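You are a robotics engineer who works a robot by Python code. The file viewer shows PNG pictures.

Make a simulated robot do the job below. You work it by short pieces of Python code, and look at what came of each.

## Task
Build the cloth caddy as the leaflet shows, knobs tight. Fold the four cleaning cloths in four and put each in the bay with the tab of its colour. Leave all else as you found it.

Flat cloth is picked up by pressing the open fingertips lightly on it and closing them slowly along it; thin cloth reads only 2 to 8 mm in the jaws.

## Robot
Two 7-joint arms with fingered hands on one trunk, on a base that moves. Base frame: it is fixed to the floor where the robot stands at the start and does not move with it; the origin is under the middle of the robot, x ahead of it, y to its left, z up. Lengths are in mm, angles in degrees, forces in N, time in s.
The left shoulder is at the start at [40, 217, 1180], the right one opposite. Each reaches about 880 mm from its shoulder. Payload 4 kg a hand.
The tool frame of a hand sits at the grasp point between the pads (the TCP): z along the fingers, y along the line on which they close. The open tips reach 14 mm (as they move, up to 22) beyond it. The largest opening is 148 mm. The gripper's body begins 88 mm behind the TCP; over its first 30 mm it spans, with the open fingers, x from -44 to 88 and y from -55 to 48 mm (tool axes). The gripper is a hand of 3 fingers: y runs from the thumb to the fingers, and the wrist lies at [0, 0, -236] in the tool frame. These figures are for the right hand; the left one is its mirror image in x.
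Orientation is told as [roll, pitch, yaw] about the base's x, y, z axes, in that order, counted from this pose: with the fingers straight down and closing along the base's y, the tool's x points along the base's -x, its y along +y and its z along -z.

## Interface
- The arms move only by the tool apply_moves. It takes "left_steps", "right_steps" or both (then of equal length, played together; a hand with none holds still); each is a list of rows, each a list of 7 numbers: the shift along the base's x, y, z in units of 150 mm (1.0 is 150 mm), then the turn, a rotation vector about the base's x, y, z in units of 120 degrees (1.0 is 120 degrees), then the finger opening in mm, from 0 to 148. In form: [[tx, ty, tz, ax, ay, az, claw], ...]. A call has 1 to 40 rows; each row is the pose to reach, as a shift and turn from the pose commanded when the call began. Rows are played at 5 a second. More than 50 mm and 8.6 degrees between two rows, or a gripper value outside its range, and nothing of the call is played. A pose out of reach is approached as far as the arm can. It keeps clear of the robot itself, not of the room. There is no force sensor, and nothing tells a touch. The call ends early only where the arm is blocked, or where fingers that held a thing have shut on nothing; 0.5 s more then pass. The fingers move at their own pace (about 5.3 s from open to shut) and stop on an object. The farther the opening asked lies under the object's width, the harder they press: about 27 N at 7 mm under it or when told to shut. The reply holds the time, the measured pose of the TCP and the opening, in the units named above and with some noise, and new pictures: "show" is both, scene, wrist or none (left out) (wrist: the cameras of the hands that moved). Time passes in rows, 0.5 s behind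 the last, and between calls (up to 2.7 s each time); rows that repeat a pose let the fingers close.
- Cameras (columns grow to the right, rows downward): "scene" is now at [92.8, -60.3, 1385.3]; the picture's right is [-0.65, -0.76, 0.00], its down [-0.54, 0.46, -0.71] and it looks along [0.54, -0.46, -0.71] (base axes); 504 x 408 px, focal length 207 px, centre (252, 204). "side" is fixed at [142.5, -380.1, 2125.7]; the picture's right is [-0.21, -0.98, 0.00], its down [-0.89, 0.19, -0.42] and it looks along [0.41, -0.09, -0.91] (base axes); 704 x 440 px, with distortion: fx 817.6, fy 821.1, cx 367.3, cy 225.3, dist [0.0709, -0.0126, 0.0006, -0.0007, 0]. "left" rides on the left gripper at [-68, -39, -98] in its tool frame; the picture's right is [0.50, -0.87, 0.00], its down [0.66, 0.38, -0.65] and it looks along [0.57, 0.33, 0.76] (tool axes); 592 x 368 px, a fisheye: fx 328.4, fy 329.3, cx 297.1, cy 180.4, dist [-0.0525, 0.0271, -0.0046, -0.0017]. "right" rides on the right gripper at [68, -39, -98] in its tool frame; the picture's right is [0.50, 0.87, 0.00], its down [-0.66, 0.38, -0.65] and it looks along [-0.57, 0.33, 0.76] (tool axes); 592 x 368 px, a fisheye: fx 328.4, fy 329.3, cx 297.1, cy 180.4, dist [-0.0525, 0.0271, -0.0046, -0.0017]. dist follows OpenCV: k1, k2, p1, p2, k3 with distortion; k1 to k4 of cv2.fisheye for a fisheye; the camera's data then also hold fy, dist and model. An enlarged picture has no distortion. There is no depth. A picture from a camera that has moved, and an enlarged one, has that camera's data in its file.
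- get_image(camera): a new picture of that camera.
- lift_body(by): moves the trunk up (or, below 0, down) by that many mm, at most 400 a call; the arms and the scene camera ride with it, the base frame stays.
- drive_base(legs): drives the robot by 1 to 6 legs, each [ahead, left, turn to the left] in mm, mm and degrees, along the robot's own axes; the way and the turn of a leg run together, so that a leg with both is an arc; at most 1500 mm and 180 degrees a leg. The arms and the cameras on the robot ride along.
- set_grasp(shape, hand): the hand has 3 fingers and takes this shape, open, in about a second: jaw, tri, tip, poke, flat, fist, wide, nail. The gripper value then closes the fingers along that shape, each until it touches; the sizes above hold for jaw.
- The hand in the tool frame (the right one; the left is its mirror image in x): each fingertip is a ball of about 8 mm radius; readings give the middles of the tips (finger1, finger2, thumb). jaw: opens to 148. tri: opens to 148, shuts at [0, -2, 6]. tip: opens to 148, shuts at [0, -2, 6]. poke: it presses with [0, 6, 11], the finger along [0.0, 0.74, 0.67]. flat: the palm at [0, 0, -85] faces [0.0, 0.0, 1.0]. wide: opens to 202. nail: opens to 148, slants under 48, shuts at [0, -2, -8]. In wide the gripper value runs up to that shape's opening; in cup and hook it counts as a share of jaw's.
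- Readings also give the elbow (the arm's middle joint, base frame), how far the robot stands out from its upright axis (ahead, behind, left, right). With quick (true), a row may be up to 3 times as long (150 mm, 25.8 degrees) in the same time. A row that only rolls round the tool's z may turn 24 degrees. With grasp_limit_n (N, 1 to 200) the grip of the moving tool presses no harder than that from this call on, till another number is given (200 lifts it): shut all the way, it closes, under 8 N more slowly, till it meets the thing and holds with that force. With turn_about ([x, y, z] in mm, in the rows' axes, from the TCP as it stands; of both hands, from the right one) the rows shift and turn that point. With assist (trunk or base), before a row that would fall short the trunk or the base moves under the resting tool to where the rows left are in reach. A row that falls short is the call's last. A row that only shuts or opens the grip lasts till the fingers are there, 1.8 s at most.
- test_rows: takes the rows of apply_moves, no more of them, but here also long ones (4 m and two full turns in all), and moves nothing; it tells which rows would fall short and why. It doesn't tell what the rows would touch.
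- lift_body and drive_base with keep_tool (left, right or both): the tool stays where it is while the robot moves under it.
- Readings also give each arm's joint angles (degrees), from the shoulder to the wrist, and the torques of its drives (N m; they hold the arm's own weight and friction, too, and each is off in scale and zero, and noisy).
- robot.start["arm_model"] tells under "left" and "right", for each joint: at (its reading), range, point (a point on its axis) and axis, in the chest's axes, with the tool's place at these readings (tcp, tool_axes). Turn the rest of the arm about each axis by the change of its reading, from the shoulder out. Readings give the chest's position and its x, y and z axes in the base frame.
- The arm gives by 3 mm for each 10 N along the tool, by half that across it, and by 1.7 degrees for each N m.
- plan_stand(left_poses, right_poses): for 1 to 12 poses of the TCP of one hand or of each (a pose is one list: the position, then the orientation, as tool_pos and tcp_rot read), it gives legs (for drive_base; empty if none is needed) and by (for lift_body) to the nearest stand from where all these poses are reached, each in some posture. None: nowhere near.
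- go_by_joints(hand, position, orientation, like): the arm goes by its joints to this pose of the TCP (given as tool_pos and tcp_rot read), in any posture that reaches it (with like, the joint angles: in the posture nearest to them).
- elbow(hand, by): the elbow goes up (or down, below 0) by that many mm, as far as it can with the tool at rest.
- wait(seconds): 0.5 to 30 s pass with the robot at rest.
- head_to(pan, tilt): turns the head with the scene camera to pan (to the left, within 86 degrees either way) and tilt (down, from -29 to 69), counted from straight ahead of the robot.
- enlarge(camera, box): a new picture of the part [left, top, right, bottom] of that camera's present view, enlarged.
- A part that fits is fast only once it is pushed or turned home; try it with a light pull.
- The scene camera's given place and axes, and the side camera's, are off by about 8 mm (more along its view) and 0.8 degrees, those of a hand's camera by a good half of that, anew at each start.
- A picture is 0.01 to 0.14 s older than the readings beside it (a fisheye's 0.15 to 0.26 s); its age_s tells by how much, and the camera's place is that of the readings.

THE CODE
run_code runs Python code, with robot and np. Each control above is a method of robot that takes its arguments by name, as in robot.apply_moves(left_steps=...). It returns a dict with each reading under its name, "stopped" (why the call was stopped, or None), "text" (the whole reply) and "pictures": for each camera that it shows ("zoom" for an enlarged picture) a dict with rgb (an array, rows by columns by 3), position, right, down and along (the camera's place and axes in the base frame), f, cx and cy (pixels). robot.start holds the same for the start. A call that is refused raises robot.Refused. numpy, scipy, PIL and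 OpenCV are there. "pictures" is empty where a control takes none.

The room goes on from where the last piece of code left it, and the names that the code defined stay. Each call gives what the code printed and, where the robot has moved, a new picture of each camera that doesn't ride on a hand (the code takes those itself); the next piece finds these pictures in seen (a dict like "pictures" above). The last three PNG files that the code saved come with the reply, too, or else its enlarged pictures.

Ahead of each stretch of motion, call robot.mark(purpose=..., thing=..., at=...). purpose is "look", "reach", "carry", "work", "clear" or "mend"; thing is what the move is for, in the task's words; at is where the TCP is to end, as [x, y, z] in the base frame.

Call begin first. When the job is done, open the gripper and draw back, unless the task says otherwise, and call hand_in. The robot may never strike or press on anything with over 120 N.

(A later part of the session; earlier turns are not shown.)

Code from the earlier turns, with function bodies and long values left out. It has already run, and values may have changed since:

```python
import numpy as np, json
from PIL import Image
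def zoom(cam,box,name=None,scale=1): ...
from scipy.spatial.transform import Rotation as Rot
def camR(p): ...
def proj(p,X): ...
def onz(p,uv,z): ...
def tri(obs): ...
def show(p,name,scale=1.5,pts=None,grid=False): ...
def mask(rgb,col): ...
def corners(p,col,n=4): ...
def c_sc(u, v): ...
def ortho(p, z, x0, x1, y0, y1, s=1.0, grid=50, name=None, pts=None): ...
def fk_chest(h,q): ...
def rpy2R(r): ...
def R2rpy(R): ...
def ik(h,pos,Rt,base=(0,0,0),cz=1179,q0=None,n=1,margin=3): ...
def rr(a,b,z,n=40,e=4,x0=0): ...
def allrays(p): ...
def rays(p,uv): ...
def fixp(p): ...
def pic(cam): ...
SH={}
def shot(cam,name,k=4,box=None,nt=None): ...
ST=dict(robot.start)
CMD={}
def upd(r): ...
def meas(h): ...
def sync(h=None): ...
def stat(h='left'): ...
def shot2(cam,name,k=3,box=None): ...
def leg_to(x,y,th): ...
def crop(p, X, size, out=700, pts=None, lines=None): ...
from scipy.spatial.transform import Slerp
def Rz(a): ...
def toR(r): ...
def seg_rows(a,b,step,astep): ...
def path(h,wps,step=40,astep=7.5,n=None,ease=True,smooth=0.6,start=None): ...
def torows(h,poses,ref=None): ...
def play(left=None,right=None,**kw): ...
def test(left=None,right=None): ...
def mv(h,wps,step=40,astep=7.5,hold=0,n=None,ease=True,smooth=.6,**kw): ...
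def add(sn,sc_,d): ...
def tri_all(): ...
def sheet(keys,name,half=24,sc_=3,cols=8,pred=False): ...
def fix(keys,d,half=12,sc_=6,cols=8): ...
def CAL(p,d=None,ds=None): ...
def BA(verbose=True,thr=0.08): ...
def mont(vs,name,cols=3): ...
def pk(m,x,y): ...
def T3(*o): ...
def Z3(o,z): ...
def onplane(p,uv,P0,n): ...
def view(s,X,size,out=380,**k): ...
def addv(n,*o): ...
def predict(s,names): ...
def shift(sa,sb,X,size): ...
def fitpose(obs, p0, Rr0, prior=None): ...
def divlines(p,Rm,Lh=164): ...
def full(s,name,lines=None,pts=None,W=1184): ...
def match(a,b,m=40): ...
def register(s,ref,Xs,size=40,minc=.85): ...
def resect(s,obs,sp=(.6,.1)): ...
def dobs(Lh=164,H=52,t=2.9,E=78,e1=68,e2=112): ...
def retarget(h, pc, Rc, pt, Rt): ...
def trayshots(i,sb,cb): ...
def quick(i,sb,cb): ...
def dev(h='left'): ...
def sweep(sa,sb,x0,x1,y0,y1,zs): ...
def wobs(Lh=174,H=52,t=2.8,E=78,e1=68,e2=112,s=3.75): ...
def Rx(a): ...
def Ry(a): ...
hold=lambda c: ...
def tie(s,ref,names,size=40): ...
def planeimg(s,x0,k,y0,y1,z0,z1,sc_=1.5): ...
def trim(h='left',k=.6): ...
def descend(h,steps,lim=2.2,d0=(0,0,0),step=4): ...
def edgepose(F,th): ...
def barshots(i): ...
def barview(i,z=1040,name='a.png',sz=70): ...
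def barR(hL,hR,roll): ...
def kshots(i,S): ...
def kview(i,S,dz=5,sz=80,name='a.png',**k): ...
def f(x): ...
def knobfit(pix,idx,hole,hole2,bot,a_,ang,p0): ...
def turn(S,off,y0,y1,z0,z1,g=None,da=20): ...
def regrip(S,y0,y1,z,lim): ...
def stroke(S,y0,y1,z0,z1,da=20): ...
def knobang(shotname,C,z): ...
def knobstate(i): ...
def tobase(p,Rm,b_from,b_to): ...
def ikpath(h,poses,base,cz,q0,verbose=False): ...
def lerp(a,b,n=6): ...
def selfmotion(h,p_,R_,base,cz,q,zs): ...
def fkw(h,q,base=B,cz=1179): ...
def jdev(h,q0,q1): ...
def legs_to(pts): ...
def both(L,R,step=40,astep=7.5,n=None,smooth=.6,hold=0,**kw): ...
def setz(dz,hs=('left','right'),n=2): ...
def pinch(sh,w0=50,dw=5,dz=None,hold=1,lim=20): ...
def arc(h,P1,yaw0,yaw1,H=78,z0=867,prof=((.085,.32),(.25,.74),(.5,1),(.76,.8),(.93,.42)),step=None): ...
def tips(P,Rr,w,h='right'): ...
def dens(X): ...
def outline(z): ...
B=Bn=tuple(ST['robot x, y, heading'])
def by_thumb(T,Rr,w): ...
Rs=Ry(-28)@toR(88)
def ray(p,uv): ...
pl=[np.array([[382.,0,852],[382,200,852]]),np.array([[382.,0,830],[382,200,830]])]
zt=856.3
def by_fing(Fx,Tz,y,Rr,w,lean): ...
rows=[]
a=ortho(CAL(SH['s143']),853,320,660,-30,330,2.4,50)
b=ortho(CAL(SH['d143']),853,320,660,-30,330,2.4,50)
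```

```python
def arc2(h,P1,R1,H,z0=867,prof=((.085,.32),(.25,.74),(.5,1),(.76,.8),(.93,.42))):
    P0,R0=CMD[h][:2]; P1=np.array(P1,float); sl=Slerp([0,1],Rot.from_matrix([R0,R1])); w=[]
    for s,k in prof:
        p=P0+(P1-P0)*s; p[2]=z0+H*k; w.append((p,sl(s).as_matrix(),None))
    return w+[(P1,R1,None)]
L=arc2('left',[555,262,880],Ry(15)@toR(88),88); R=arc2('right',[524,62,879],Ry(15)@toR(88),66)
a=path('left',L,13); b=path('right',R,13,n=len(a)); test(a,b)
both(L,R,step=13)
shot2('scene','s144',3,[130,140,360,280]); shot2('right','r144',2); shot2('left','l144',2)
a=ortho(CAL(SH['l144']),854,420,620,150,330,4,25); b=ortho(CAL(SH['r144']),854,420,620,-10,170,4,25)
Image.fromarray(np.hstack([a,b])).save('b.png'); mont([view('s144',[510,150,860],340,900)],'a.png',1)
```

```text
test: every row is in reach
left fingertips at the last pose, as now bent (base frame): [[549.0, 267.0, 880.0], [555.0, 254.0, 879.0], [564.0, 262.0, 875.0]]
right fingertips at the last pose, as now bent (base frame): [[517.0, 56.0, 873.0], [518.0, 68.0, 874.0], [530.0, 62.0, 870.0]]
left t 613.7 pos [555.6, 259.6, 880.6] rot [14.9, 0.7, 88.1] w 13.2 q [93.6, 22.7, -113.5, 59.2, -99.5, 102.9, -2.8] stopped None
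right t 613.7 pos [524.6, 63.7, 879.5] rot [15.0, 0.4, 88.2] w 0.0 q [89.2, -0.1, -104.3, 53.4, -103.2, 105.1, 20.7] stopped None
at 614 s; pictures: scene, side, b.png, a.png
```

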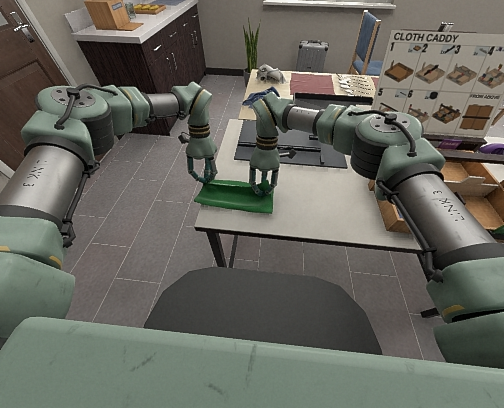

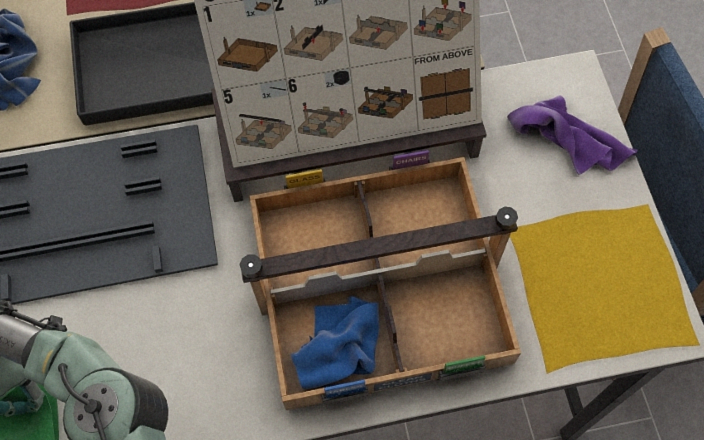

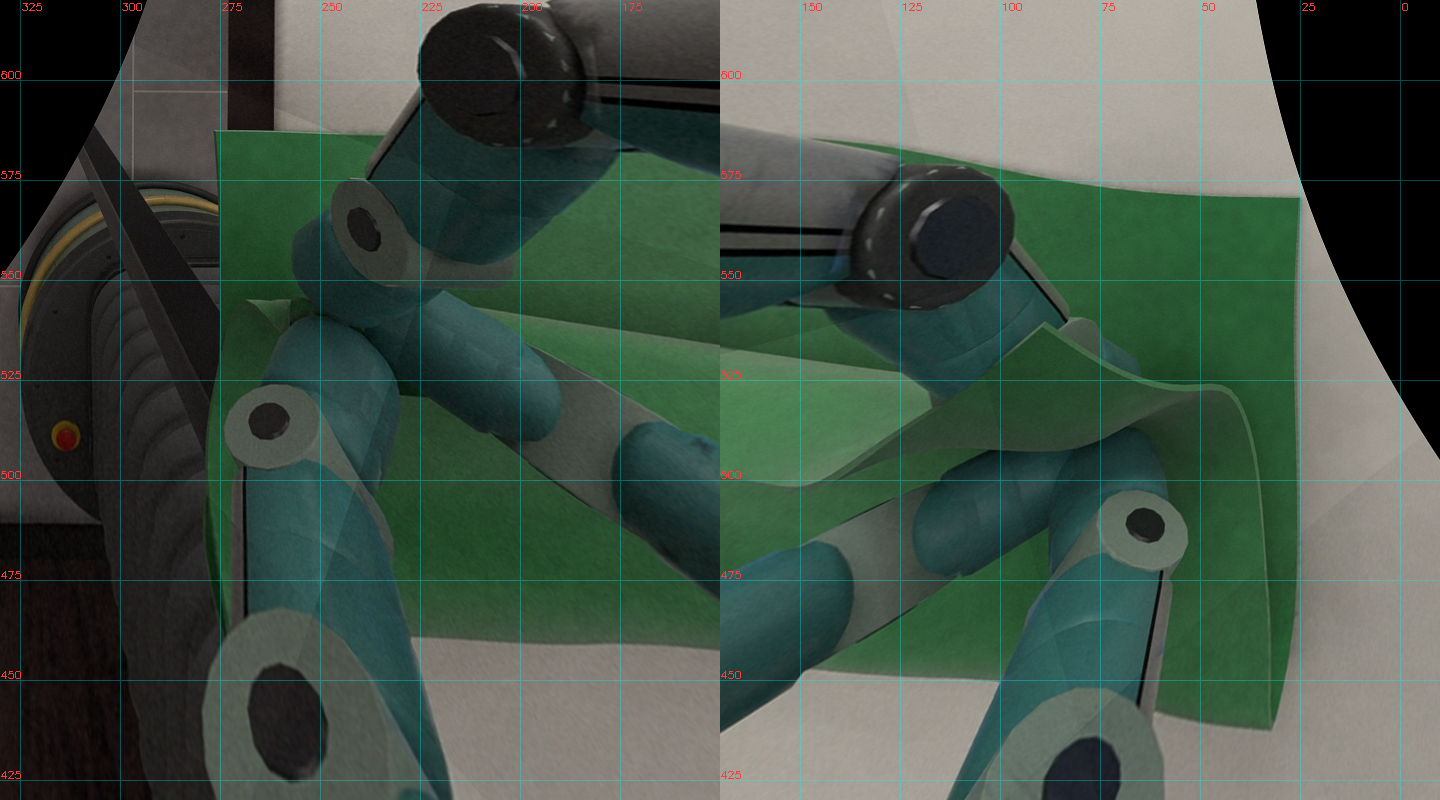

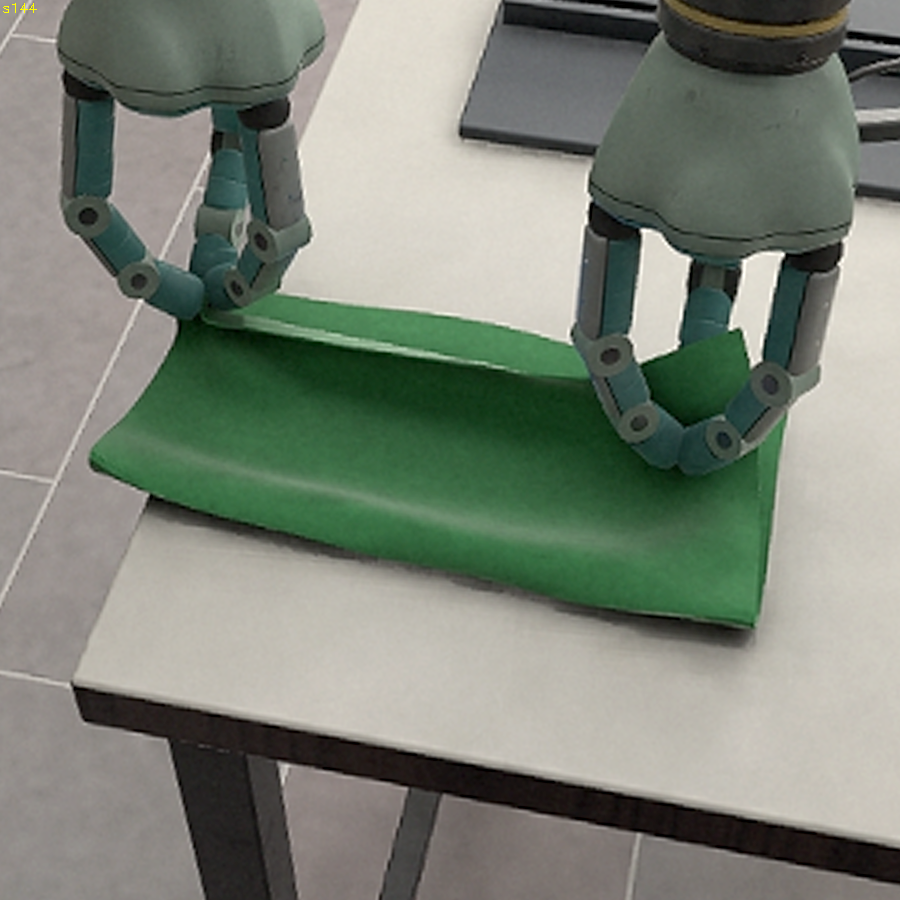

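```python
both([([558,264,879],None,None)],[([525,57,877],None,None)],step=5)
robot.mark(purpose='work',thing='green cloth: let its edge down flat',at=[560,57,876])
both([([566,264,879],Ry(5)@toR(88),30),([578,264,878],Ry(-5)@toR(88),56)],[([534,57,877],Ry(5)@toR(88),30),([548,57,877],Ry(-5)@toR(88),56)],n=11)
shot2('scene','s145',3,[130,140,360,280]); shot2('right','r145',2); shot2('left','l145',2)
a=ortho(CAL(SH['l145']),854,420,620,150,330,4,25); b=ortho(CAL(SH['r145']),854,420,620,-10,170,4,25)
Image.fromarray(np.hstack([a,b])).save('b.png'); mont([view('s145',[510,150,860],340,900)],'a.png',1)
```

```text
left t 614.9 pos [557.9, 260.8, 878.8] rot [14.8, 0.8, 88.1] w 11.5 q [93.3, 22.4, -113.6, 58.0, -99.4, 103.0, -3.7] stopped None
right t 614.9 pos [525.3, 60.4, 877.6] rot [14.9, 0.3, 88.2] w 0.0 q [89.1, 0.4, -104.4, 53.7, -103.3, 104.8, 20.6] stopped None
left t 617.5 pos [578.1, 264.2, 878.0] rot [-5.1, -0.2, 88.0] w 54.8 q [94.1, 32.4, -109.0, 80.7, -111.8, 83.4, 21.2] stopped None
right t 617.5 pos [548.4, 57.1, 877.1] rot [-5.0, 0.0, 87.8] w 54.5 q [90.8, 7.1, -103.6, 75.4, -117.4, 89.8, 45.5] stopped None
at 618 s; pictures: scene, side, b.png, a.png
```

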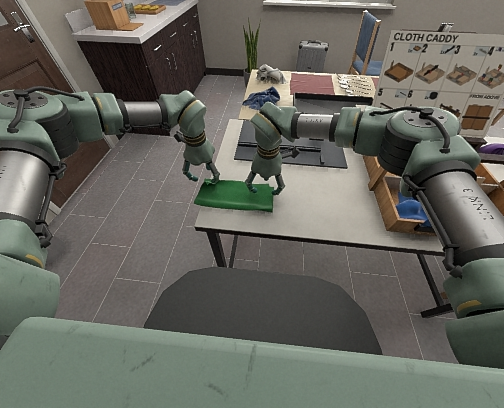

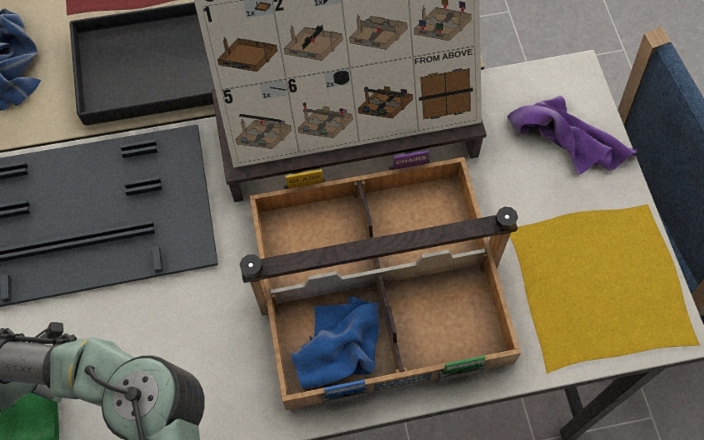

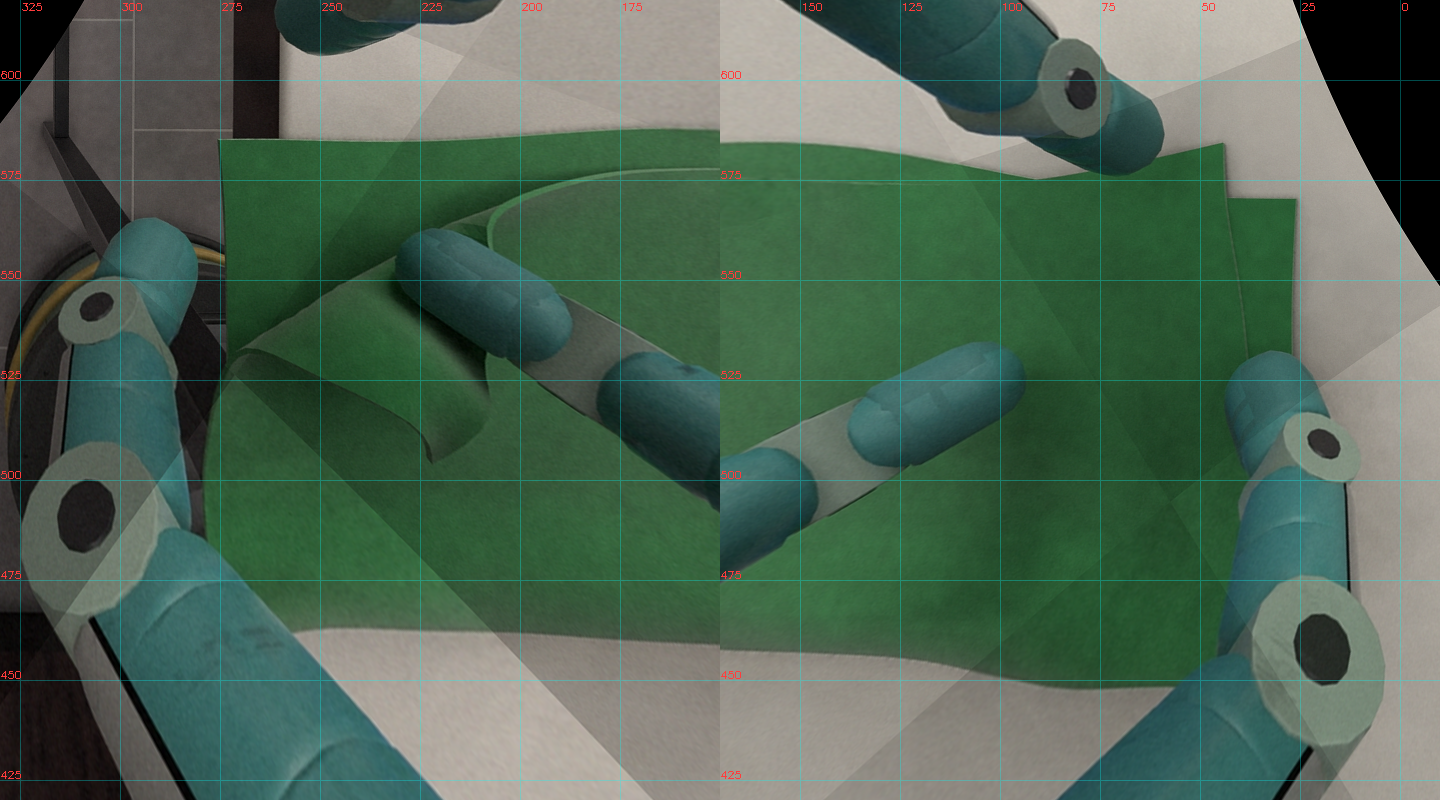

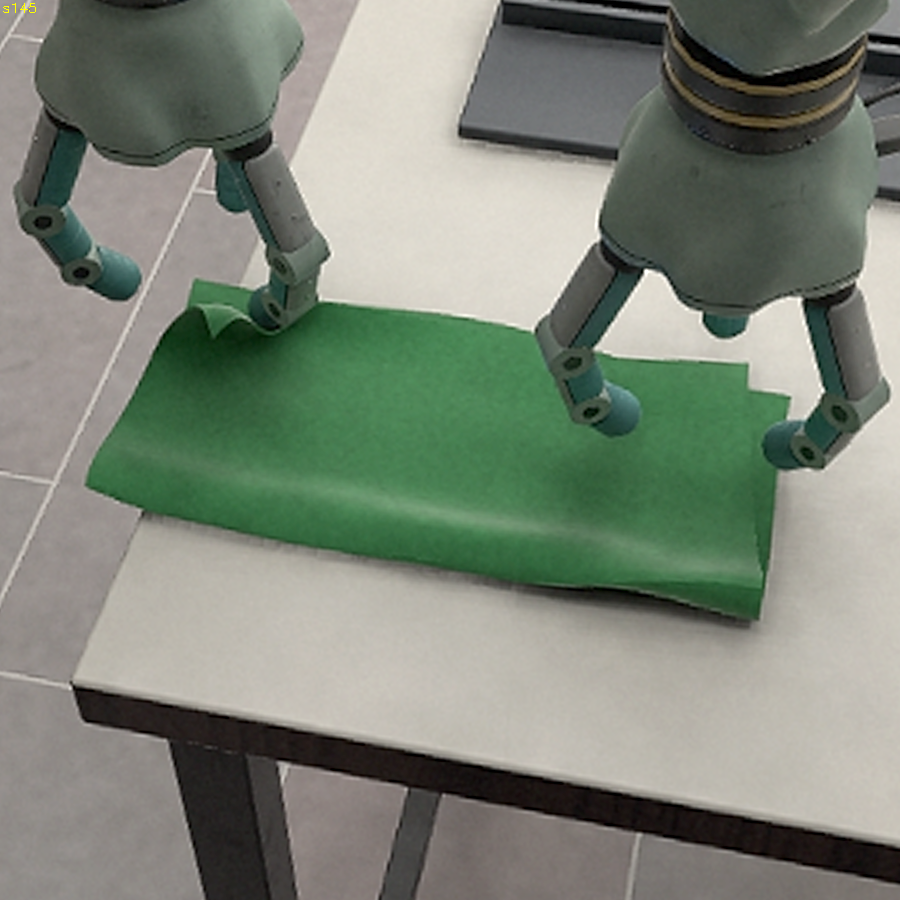

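```python
pL=CAL(SH['l145']); print(tri([(pL,proj(pL,[505,222,854])[0]),pk('a',213,340)]))
robot.mark(purpose='mend',thing='green cloth: flip the curled corner flat',at=[510,240,880])
both([([574,262,898],None,None),([520,240,900],Ry(-8)@toR(105),50)],[([546,55,900],None,None),([520,-30,960],toR(50),60)],step=16)
shot2('scene','s146',3,[130,140,360,280]); shot2('left','l146',2)
ortho(CAL(SH['l146']),854,440,620,150,330,4,25,'b.png'); mont([view('s146',[530,230,860],200,800)],'a.png',1)
```

```text
(array([527.5 , 246.12, 880.29]), [0.5, 0.5])
left t 620.5 pos [520.1, 239.5, 899.7] rot [-7.7, 1.8, 104.8] w 50.0 q [97.0, 37.0, -108.2, 100.7, -119.4, 85.1, 54.0] stopped None
right t 620.5 pos [520.0, -30.8, 960.0] rot [-0.2, -0.1, 49.9] w 58.2 q [98.0, 21.4, -98.6, 88.7, -114.5, 101.7, 75.8] stopped None
at 620 s; pictures: scene, side, b.png, a.png
```

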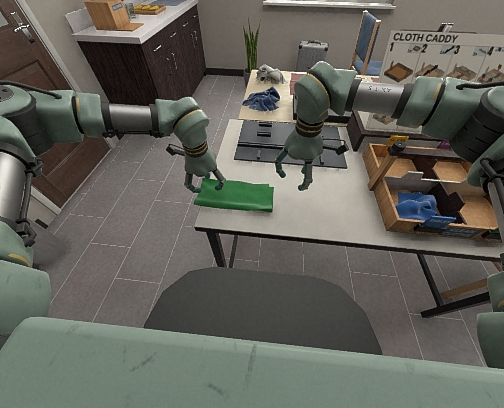

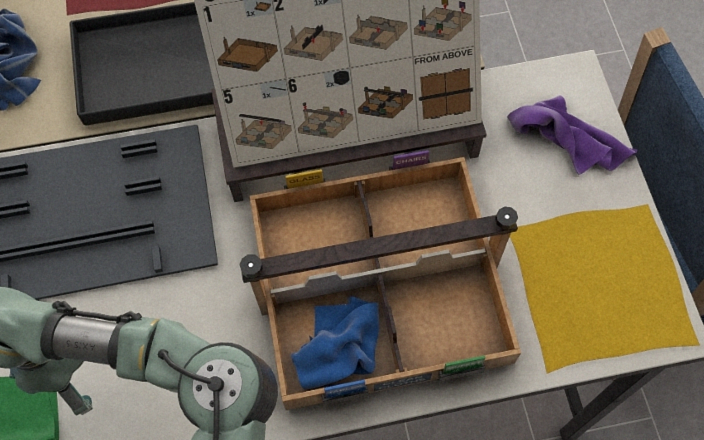

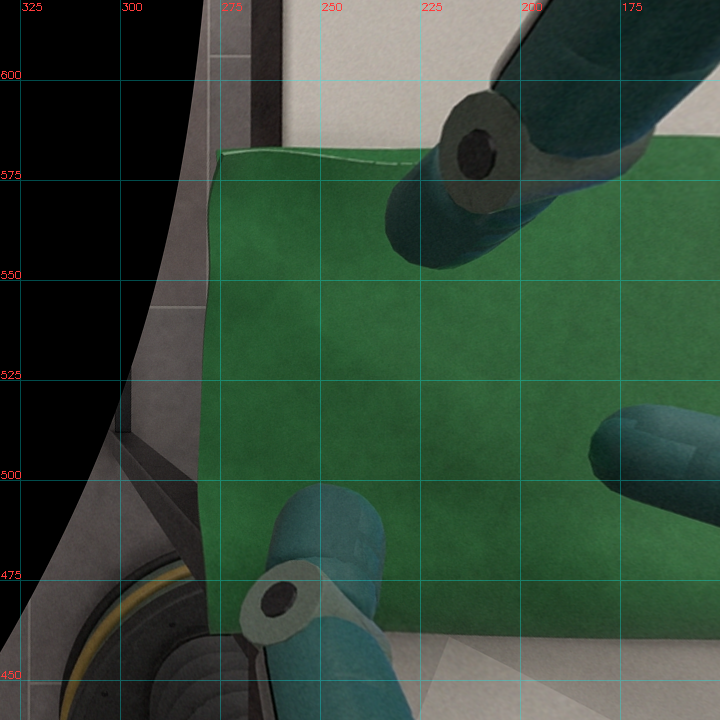

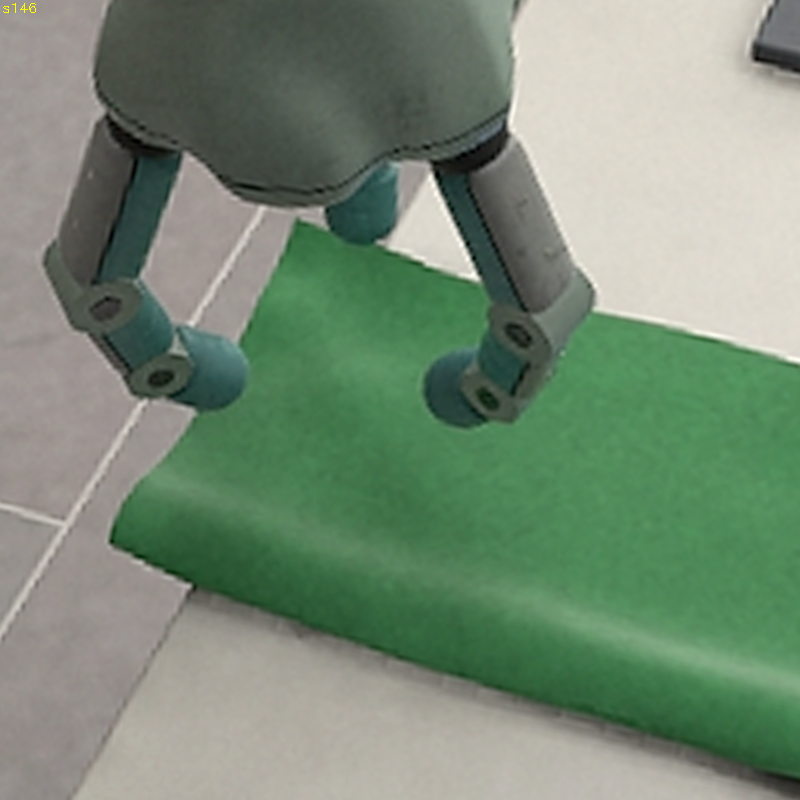

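```python
def Rlean(yaw,lean):
    # wrist leans to the fingers' side (lean>0): the thumb stands higher
    return Rz(yaw)@Rx(-lean)@toR(0)
print(np.abs(Rlean(88,24)-Rz(88)@Rx(-24)@Rz(-88)@toR(88)).max())
R2=Rlean(0,24); P0=by_thumb([526,217,858.8],R2,96); print(P0,tips(P0,R2,96).round())
w=[(P0+[0,0,58],R2,96),(P0+[0,0,7],None,None,14),(P0,None,None,4)]
test(path('left',w,20),None); print(ik('left',P0,R2,B,1179,ST['left_joint angles']))
robot.mark(purpose='reach',thing='green cloth: the left end of the strip',at=[float(v) for v in P0.round()])
mv('left',w,step=20,astep=8); dev('left')
shot2('scene','s147',3,[130,140,360,280]); shot2('left','l147',2)
full('l147','c.png',W=1000); mont([view('s147',[525,260,850],200,800)],'a.png',1)
```

```text
1.1102230246251565e-16
[526.  270.6 841.5] [[478. 294. 825.]
 [574. 294. 825.]
 [526. 217. 859.]]
test: every row is in reach
left fingertips at the last pose, as now bent (base frame): [[555.0, 284.0, 829.0], [497.0, 284.0, 829.0], [526.0, 238.0, 850.0]]
(np.float64(0.0016441178739825145), array([  91.55,   42.39, -117.41,   81.24,  -76.36,   61.16,  -83.26]), array([ 305.39,  491.28, 1174.19]))
left t 625.0 pos [526.0, 270.7, 842.2] rot [-24.1, -0.1, 0.2] w 95.5 q [86.3, 45.6, -106.0, 83.8, -87.0, 67.5, -80.2] stopped None
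dev [0.  0.1 0.7] [-0.1 -0.1  0.2] tq [15.7, 0.22, 5.8, -0.8, 0.2, -0.21, -0.11]
at 625 s; pictures: scene, side, c.png, a.png
```

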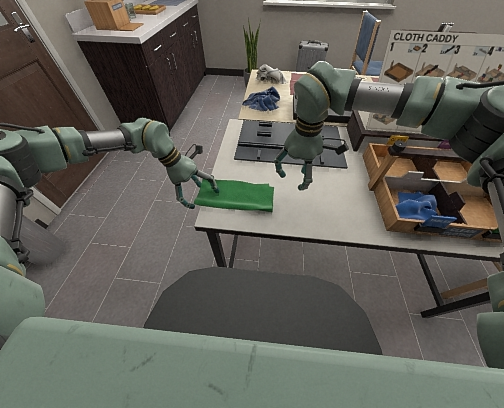

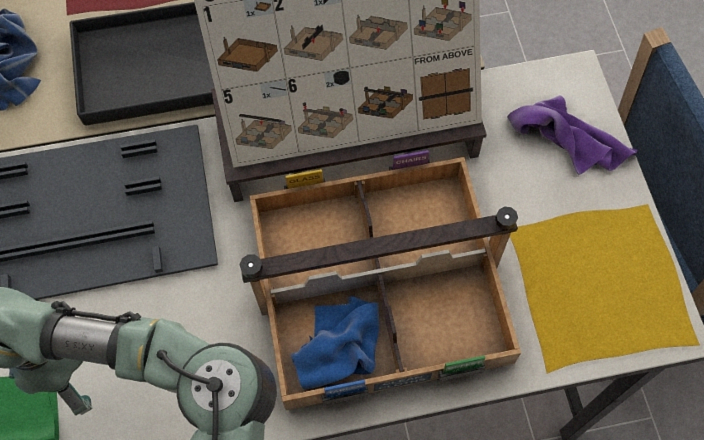

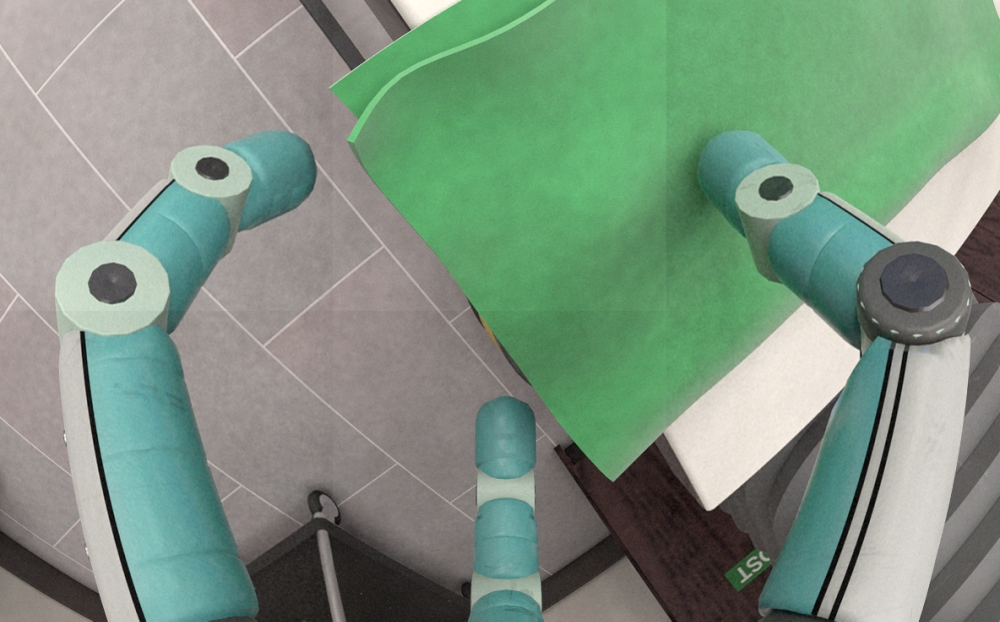

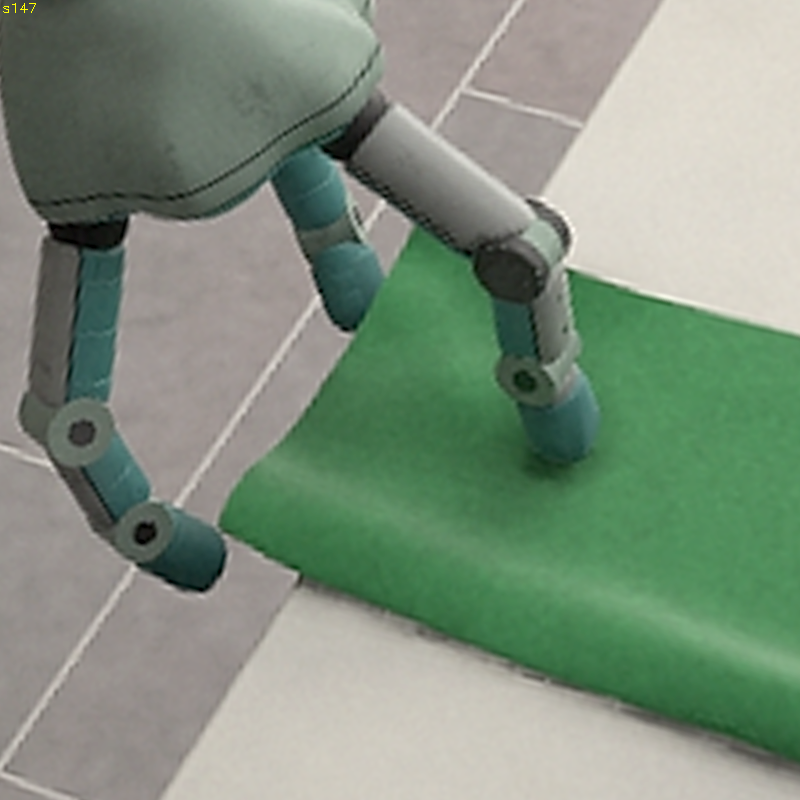

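```python
def scoop(h,edge_pt,yaw,lean,ws,Fo,Tz,wk_F,wk_T,lim=20):
    """edge_pt: point on the table's edge; Fo: how far the fingers' middles stand outside it"""
    out=Rz(yaw)@np.array([0,1.,0]); Rr=Rlean(yaw,lean); rows=[]
    for w in ws:
        r=8+w/2; T=np.r_[edge_pt,0]+out*(np.interp(w,wk_F,Fo)-1.5*r*np.cos(np.radians(lean))); T[2]=np.interp(w,wk_T,Tz)
        rows.append([by_thumb(T,Rr,w),Rr,float(w)])
    return rows+[rows[-1]]
ws=list(np.arange(91,3,-5.))+[0.]
rows=scoop('left',[526,258],0,24,ws,[6,11.5,13,36],[869,863.5,862.5,859,858.8],[0,22,57,96],[0,25,38,48,96])
print([tips(*r_)[[0,2],1:].round().tolist() for r_ in rows[::3]])
robot.mark(purpose='work',thing='green cloth: pinch the end of the strip',at=[float(v) for v in rows[-1][0].round()])
play(left=rows,grasp_limit_n=20); stat('left'); dev('left'); print(ST['left_fingertips'])
shot2('scene','s148',3,[130,140,360,280]); shot2('left','l148',2)
full('l148','c.png',W=1000); mont([view('s148',[525,260,860],200,700)],'a.png',1); ortho(CAL(SH['s148']),854,420,620,0,310,3,25,'b.png');
```

```text
[[[291.0, 826.0], [218.0, 859.0]], [[282.0, 831.0], [219.0, 859.0]], [[273.0, 835.0], [221.0, 859.0]], [[271.0, 841.0], [228.0, 860.0]], [[270.0, 849.0], [238.0, 863.0]], [[268.0, 856.0], [246.0, 865.0]], [[264.0, 864.0], [253.0, 869.0]]]
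left t 629.4 pos [526.3, 262.5, 871.2] rot [-24.1, -0.1, 0.1] w 16.5 q [89.5, 45.7, -105.7, 86.0, -87.5, 70.1, -78.3] stopped None
dev [ 0.3 -0.3 -0. ] [-0.1 -0.1  0.1] tq [17.6, 0.8, 6.17, 0.13, 0.21, 0.03, -0.02]
[[-4.9, 3.4, 1.0], [5.1, 3.5, 2.1], [0.3, -10.8, 2.6]]
at 629 s; pictures: scene, side, c.png, a.png, b.png
```

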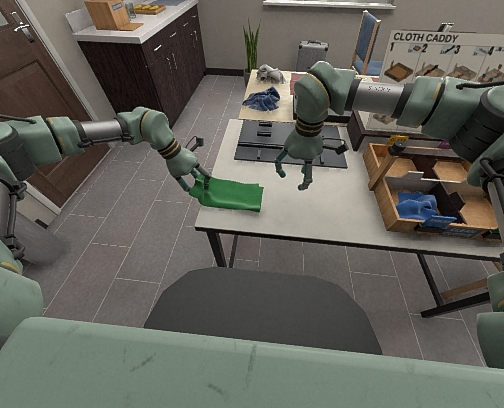

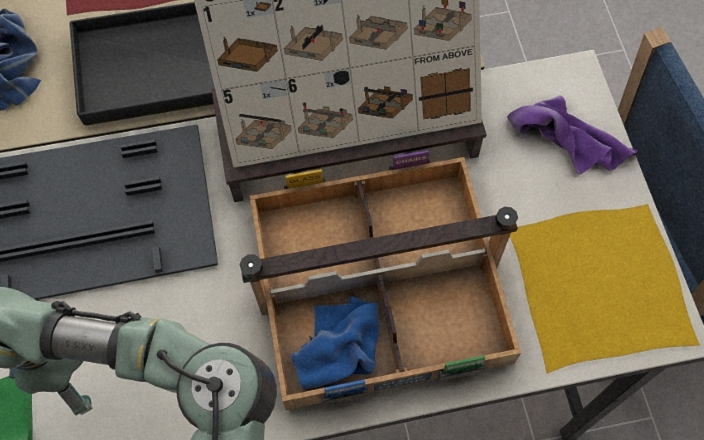

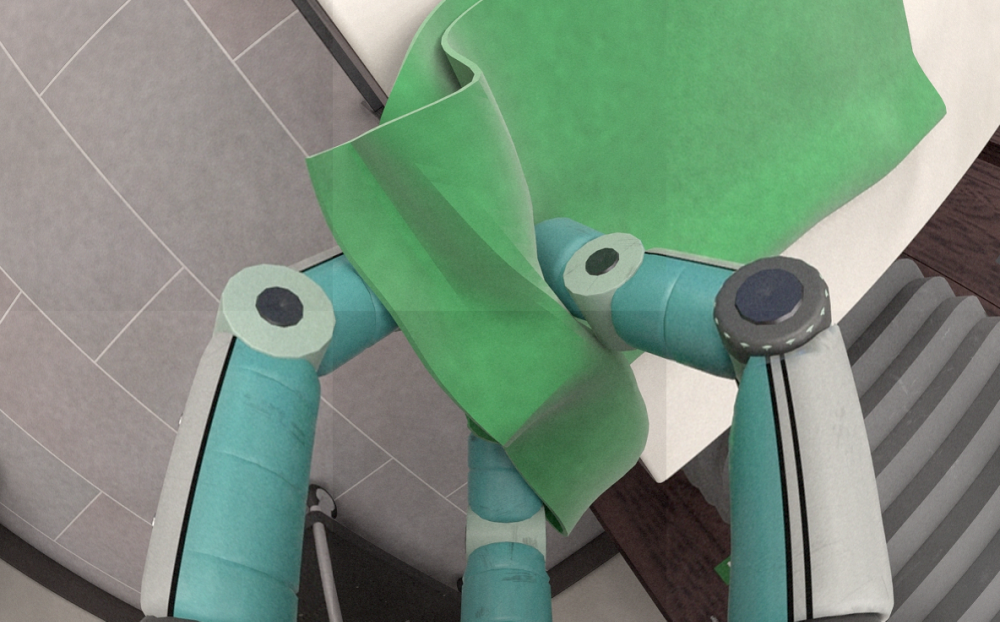

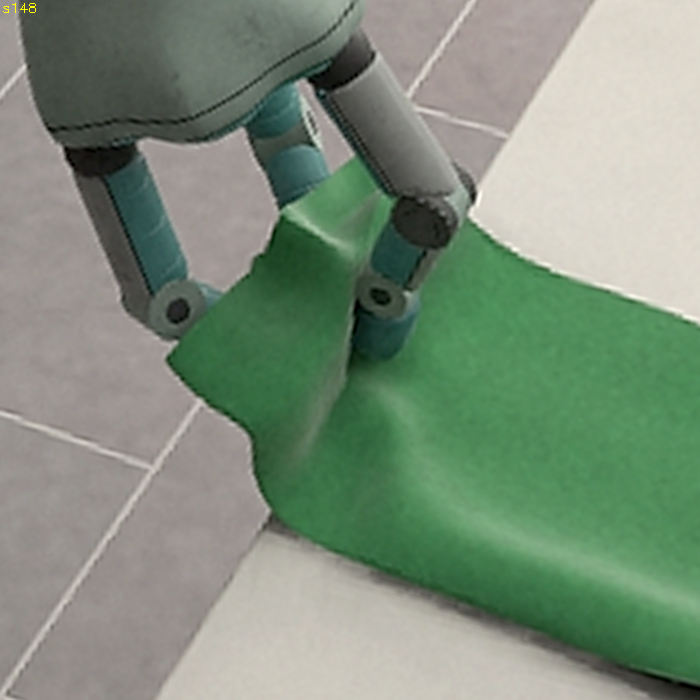

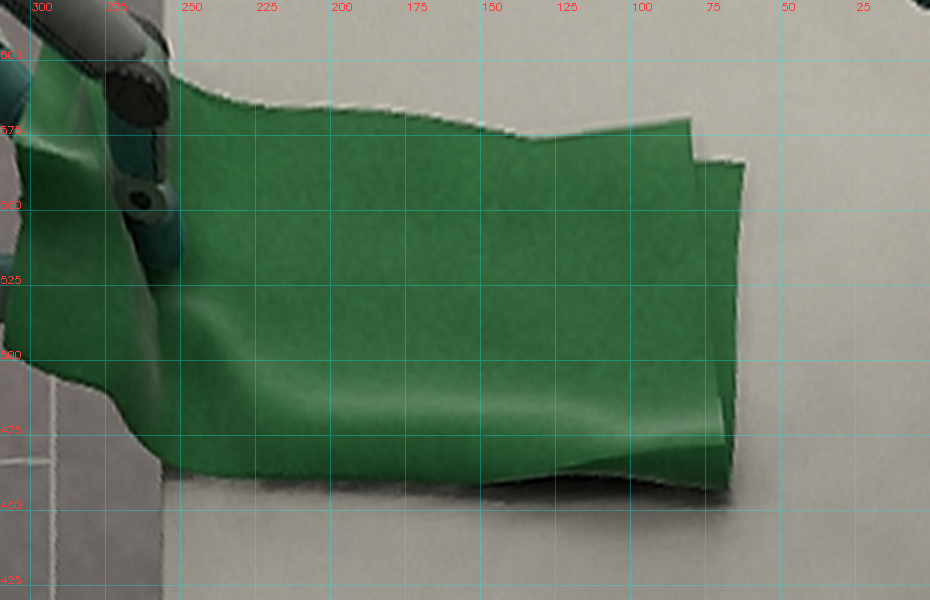

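```python
L=[([524,290,890],Rlean(0,28),None),([522,328,908],Rlean(0,30),None)]
R=[([450,-150,990],toR(40),60)]
a=path('left',L,9); b=path('right',R,20,n=len(a)); test(a,b)
robot.mark(purpose='work',thing='green cloth: second fold',at=[520,200,882])
both(L,R,n=len(a))
shot2('scene','s149',3,[130,140,360,280]); shot2('left','l149',2)
full('l149','c.png',W=1000); mont([view('s149',[525,260,870],260,700)],'a.png',1); ortho(CAL(SH['s149']),854,420,620,60,370,3,25,'b.png');
```

```text
test: every row is in reach
left fingertips at the last pose, as now bent (base frame): [[527.0, 330.0, 906.0], [517.0, 331.0, 904.0], [522.0, 317.0, 911.0]]
right fingertips at the last pose, as now bent (base frame): [[412.0, -156.0, 984.0], [463.0, -115.0, 984.0], [474.0, -179.0, 984.0]]
left t 632.1 pos [522.2, 327.8, 907.9] rot [-29.8, -0.1, 0.2] w 14.2 q [90.6, 53.5, -102.7, 81.0, -80.9, 78.1, -94.7] stopped None
right t 632.1 pos [450.0, -150.0, 990.0] rot [-0.2, 0.0, 40.2] w 58.2 q [102.8, 42.9, -98.0, 111.2, -114.9, 105.8, 84.6] stopped None
at 632 s; pictures: scene, side, c.png, a.png, b.png
```

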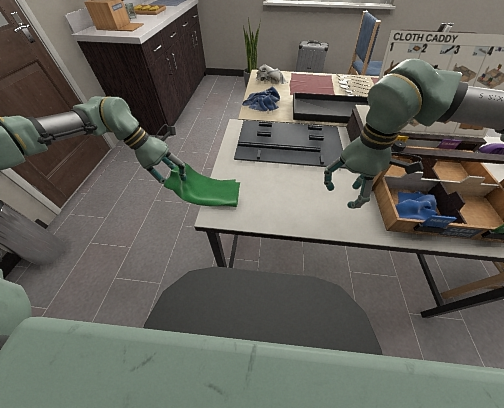

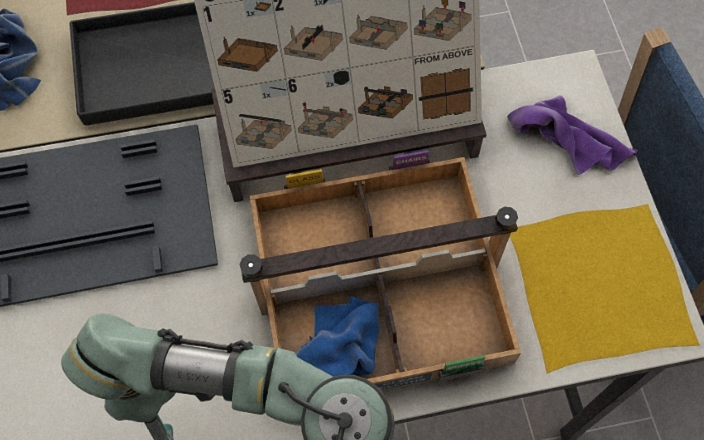

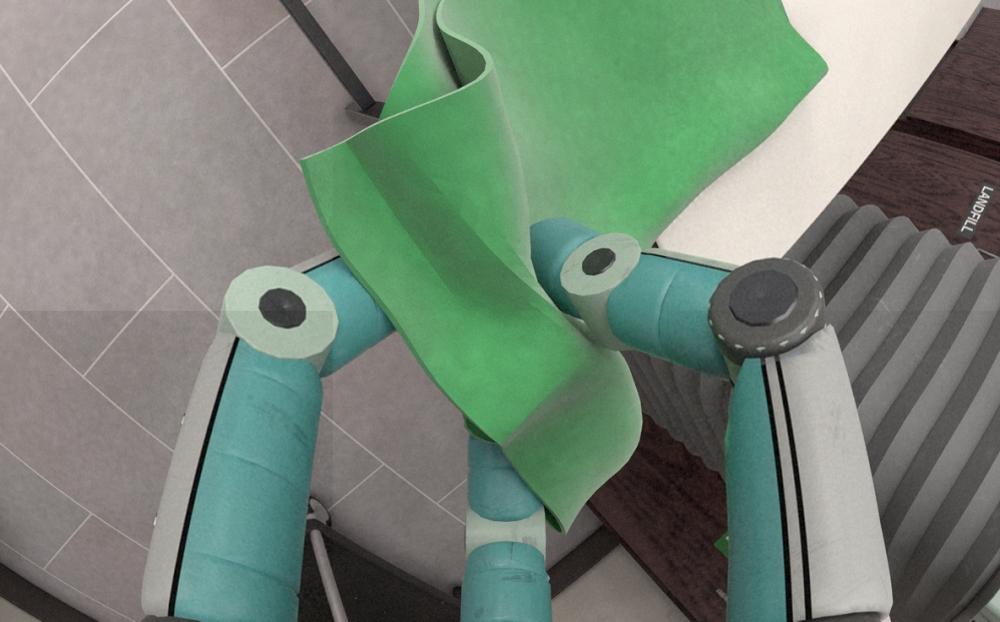

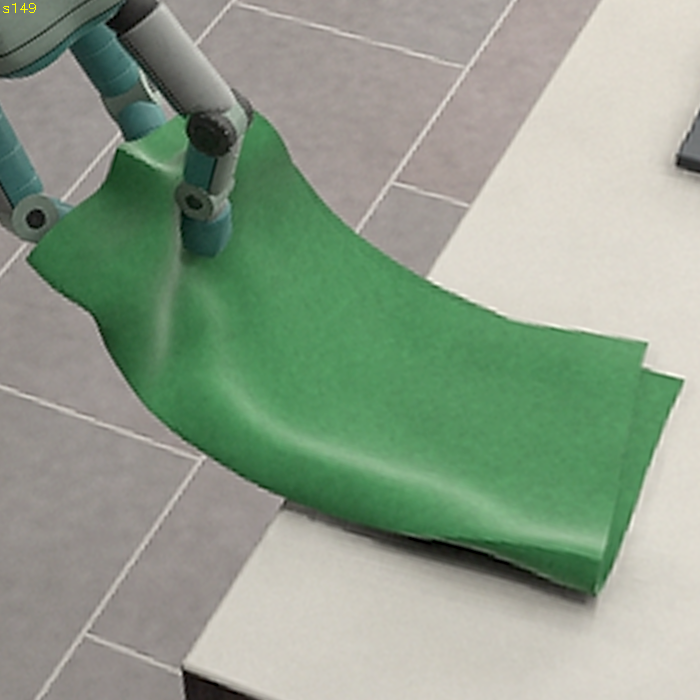

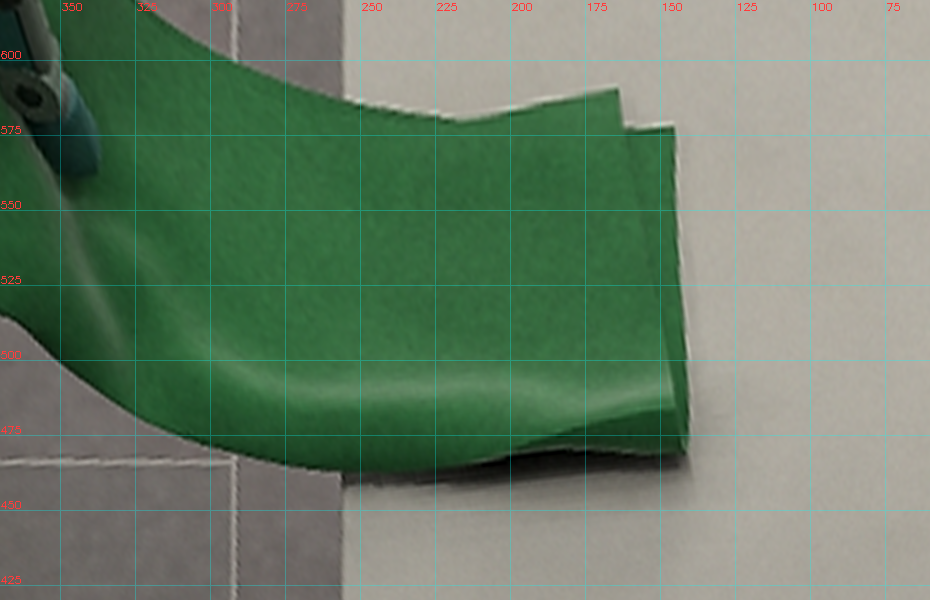

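```python
L=[([522,300,923],Rlean(0,20),None),([524,266,930],Rlean(1,4),None),([526,230,914],Rlean(2,-12),None),([528,204,886],Rlean(3,-22),None)]
test(path('left',L,11),None)
mv('left',L,step=11,astep=5); dev('left')
shot2('scene','s150',3,[130,140,360,280]); shot2('left','l150',2)
full('l150','c.png',W=1000); mont([view('s150',[525,210,870],220,700)],'a.png',1); ortho(CAL(SH['s150']),854,420,620,60,370,3,25,'b.png');
```

```text
test: every row is in reach
left fingertips at the last pose, as now bent (base frame): [[533.0, 208.0, 886.0], [523.0, 208.0, 886.0], [528.0, 195.0, 879.0]]
left t 636.3 pos [528.1, 202.3, 885.9] rot [22.0, 0.1, 3.1] w 14.0 q [101.6, 12.1, -124.2, 81.4, -111.5, 97.4, -53.0] stopped None
dev [ 0.1 -1.7 -0.1] [-0.   0.1  0.1] tq [18.48, 1.55, 5.26, -1.51, -0.19, 0.07, 0.01]
at 636 s; pictures: scene, side, c.png, a.png, b.png
```

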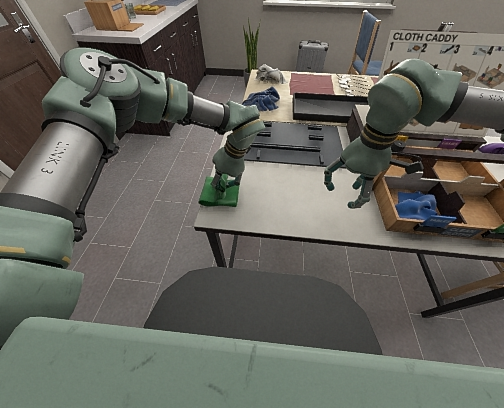

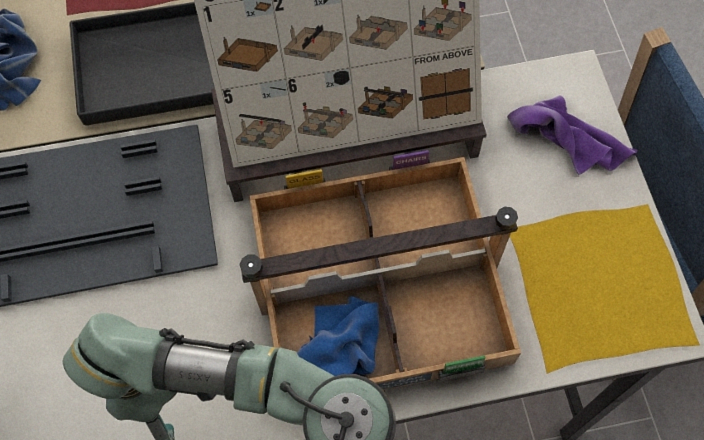

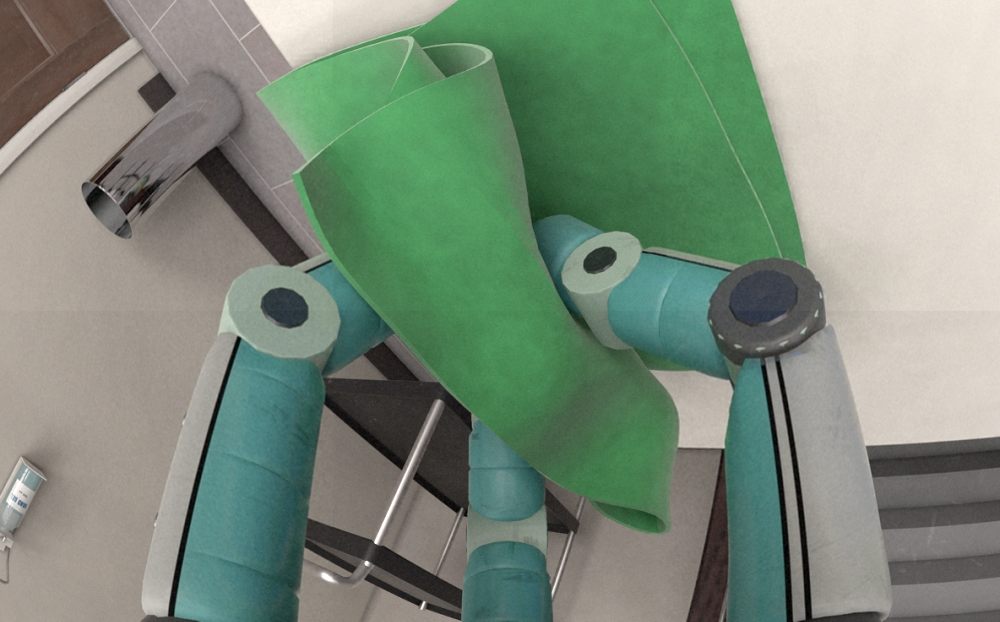

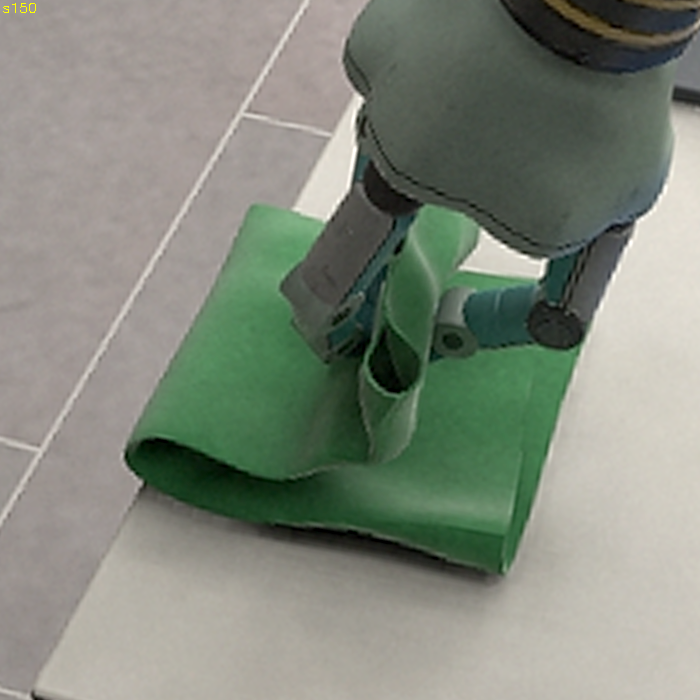

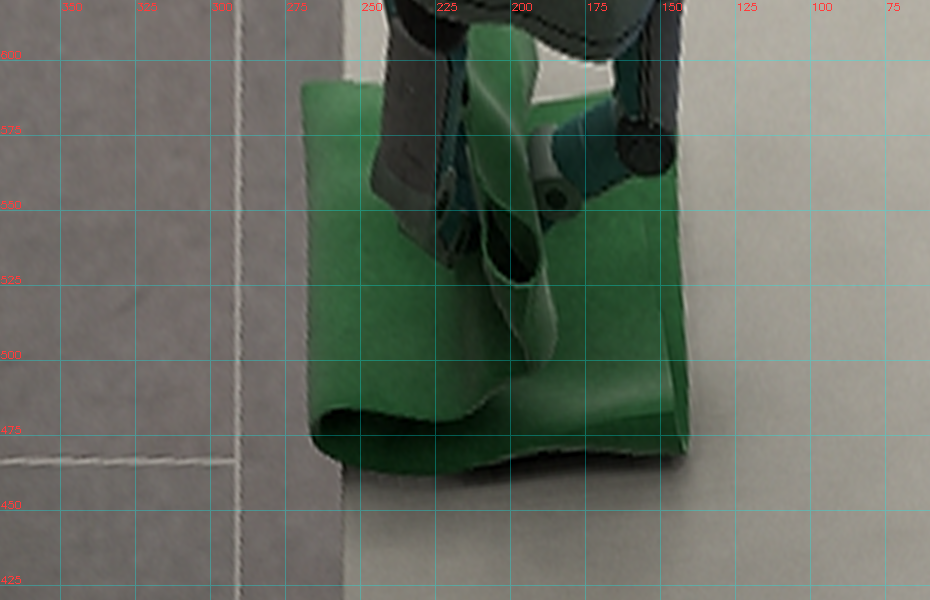

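```python
mv('left',[([528,195,886],Rlean(3,-10),36),([528,176,885],Rlean(3,6),72)],n=12)
mv('left',[([528,176,915],None,80),([527,235,925],Rlean(0,18),96)],step=16)
shot2('scene','s151',3,[130,140,360,280]); shot2('left','l151',2)
full('l151','c.png',W=1000); mont([view('s151',[525,210,870],220,700)],'a.png',1); ortho(CAL(SH['s151']),856,420,620,60,370,3,25,'b.png');
```

```text
left t 639.2 pos [527.7, 177.0, 884.9] rot [-6.0, 0.0, 3.0] w 71.2 q [95.5, 28.5, -109.2, 89.0, -104.9, 80.6, -52.8] stopped None
left t 641.7 pos [526.7, 235.7, 924.9] rot [-18.1, -0.2, 0.0] w 95.2 q [95.5, 42.1, -103.6, 90.0, -95.2, 79.3, -70.0] stopped None
at 642 s; pictures: scene, side, c.png, a.png, b.png
```

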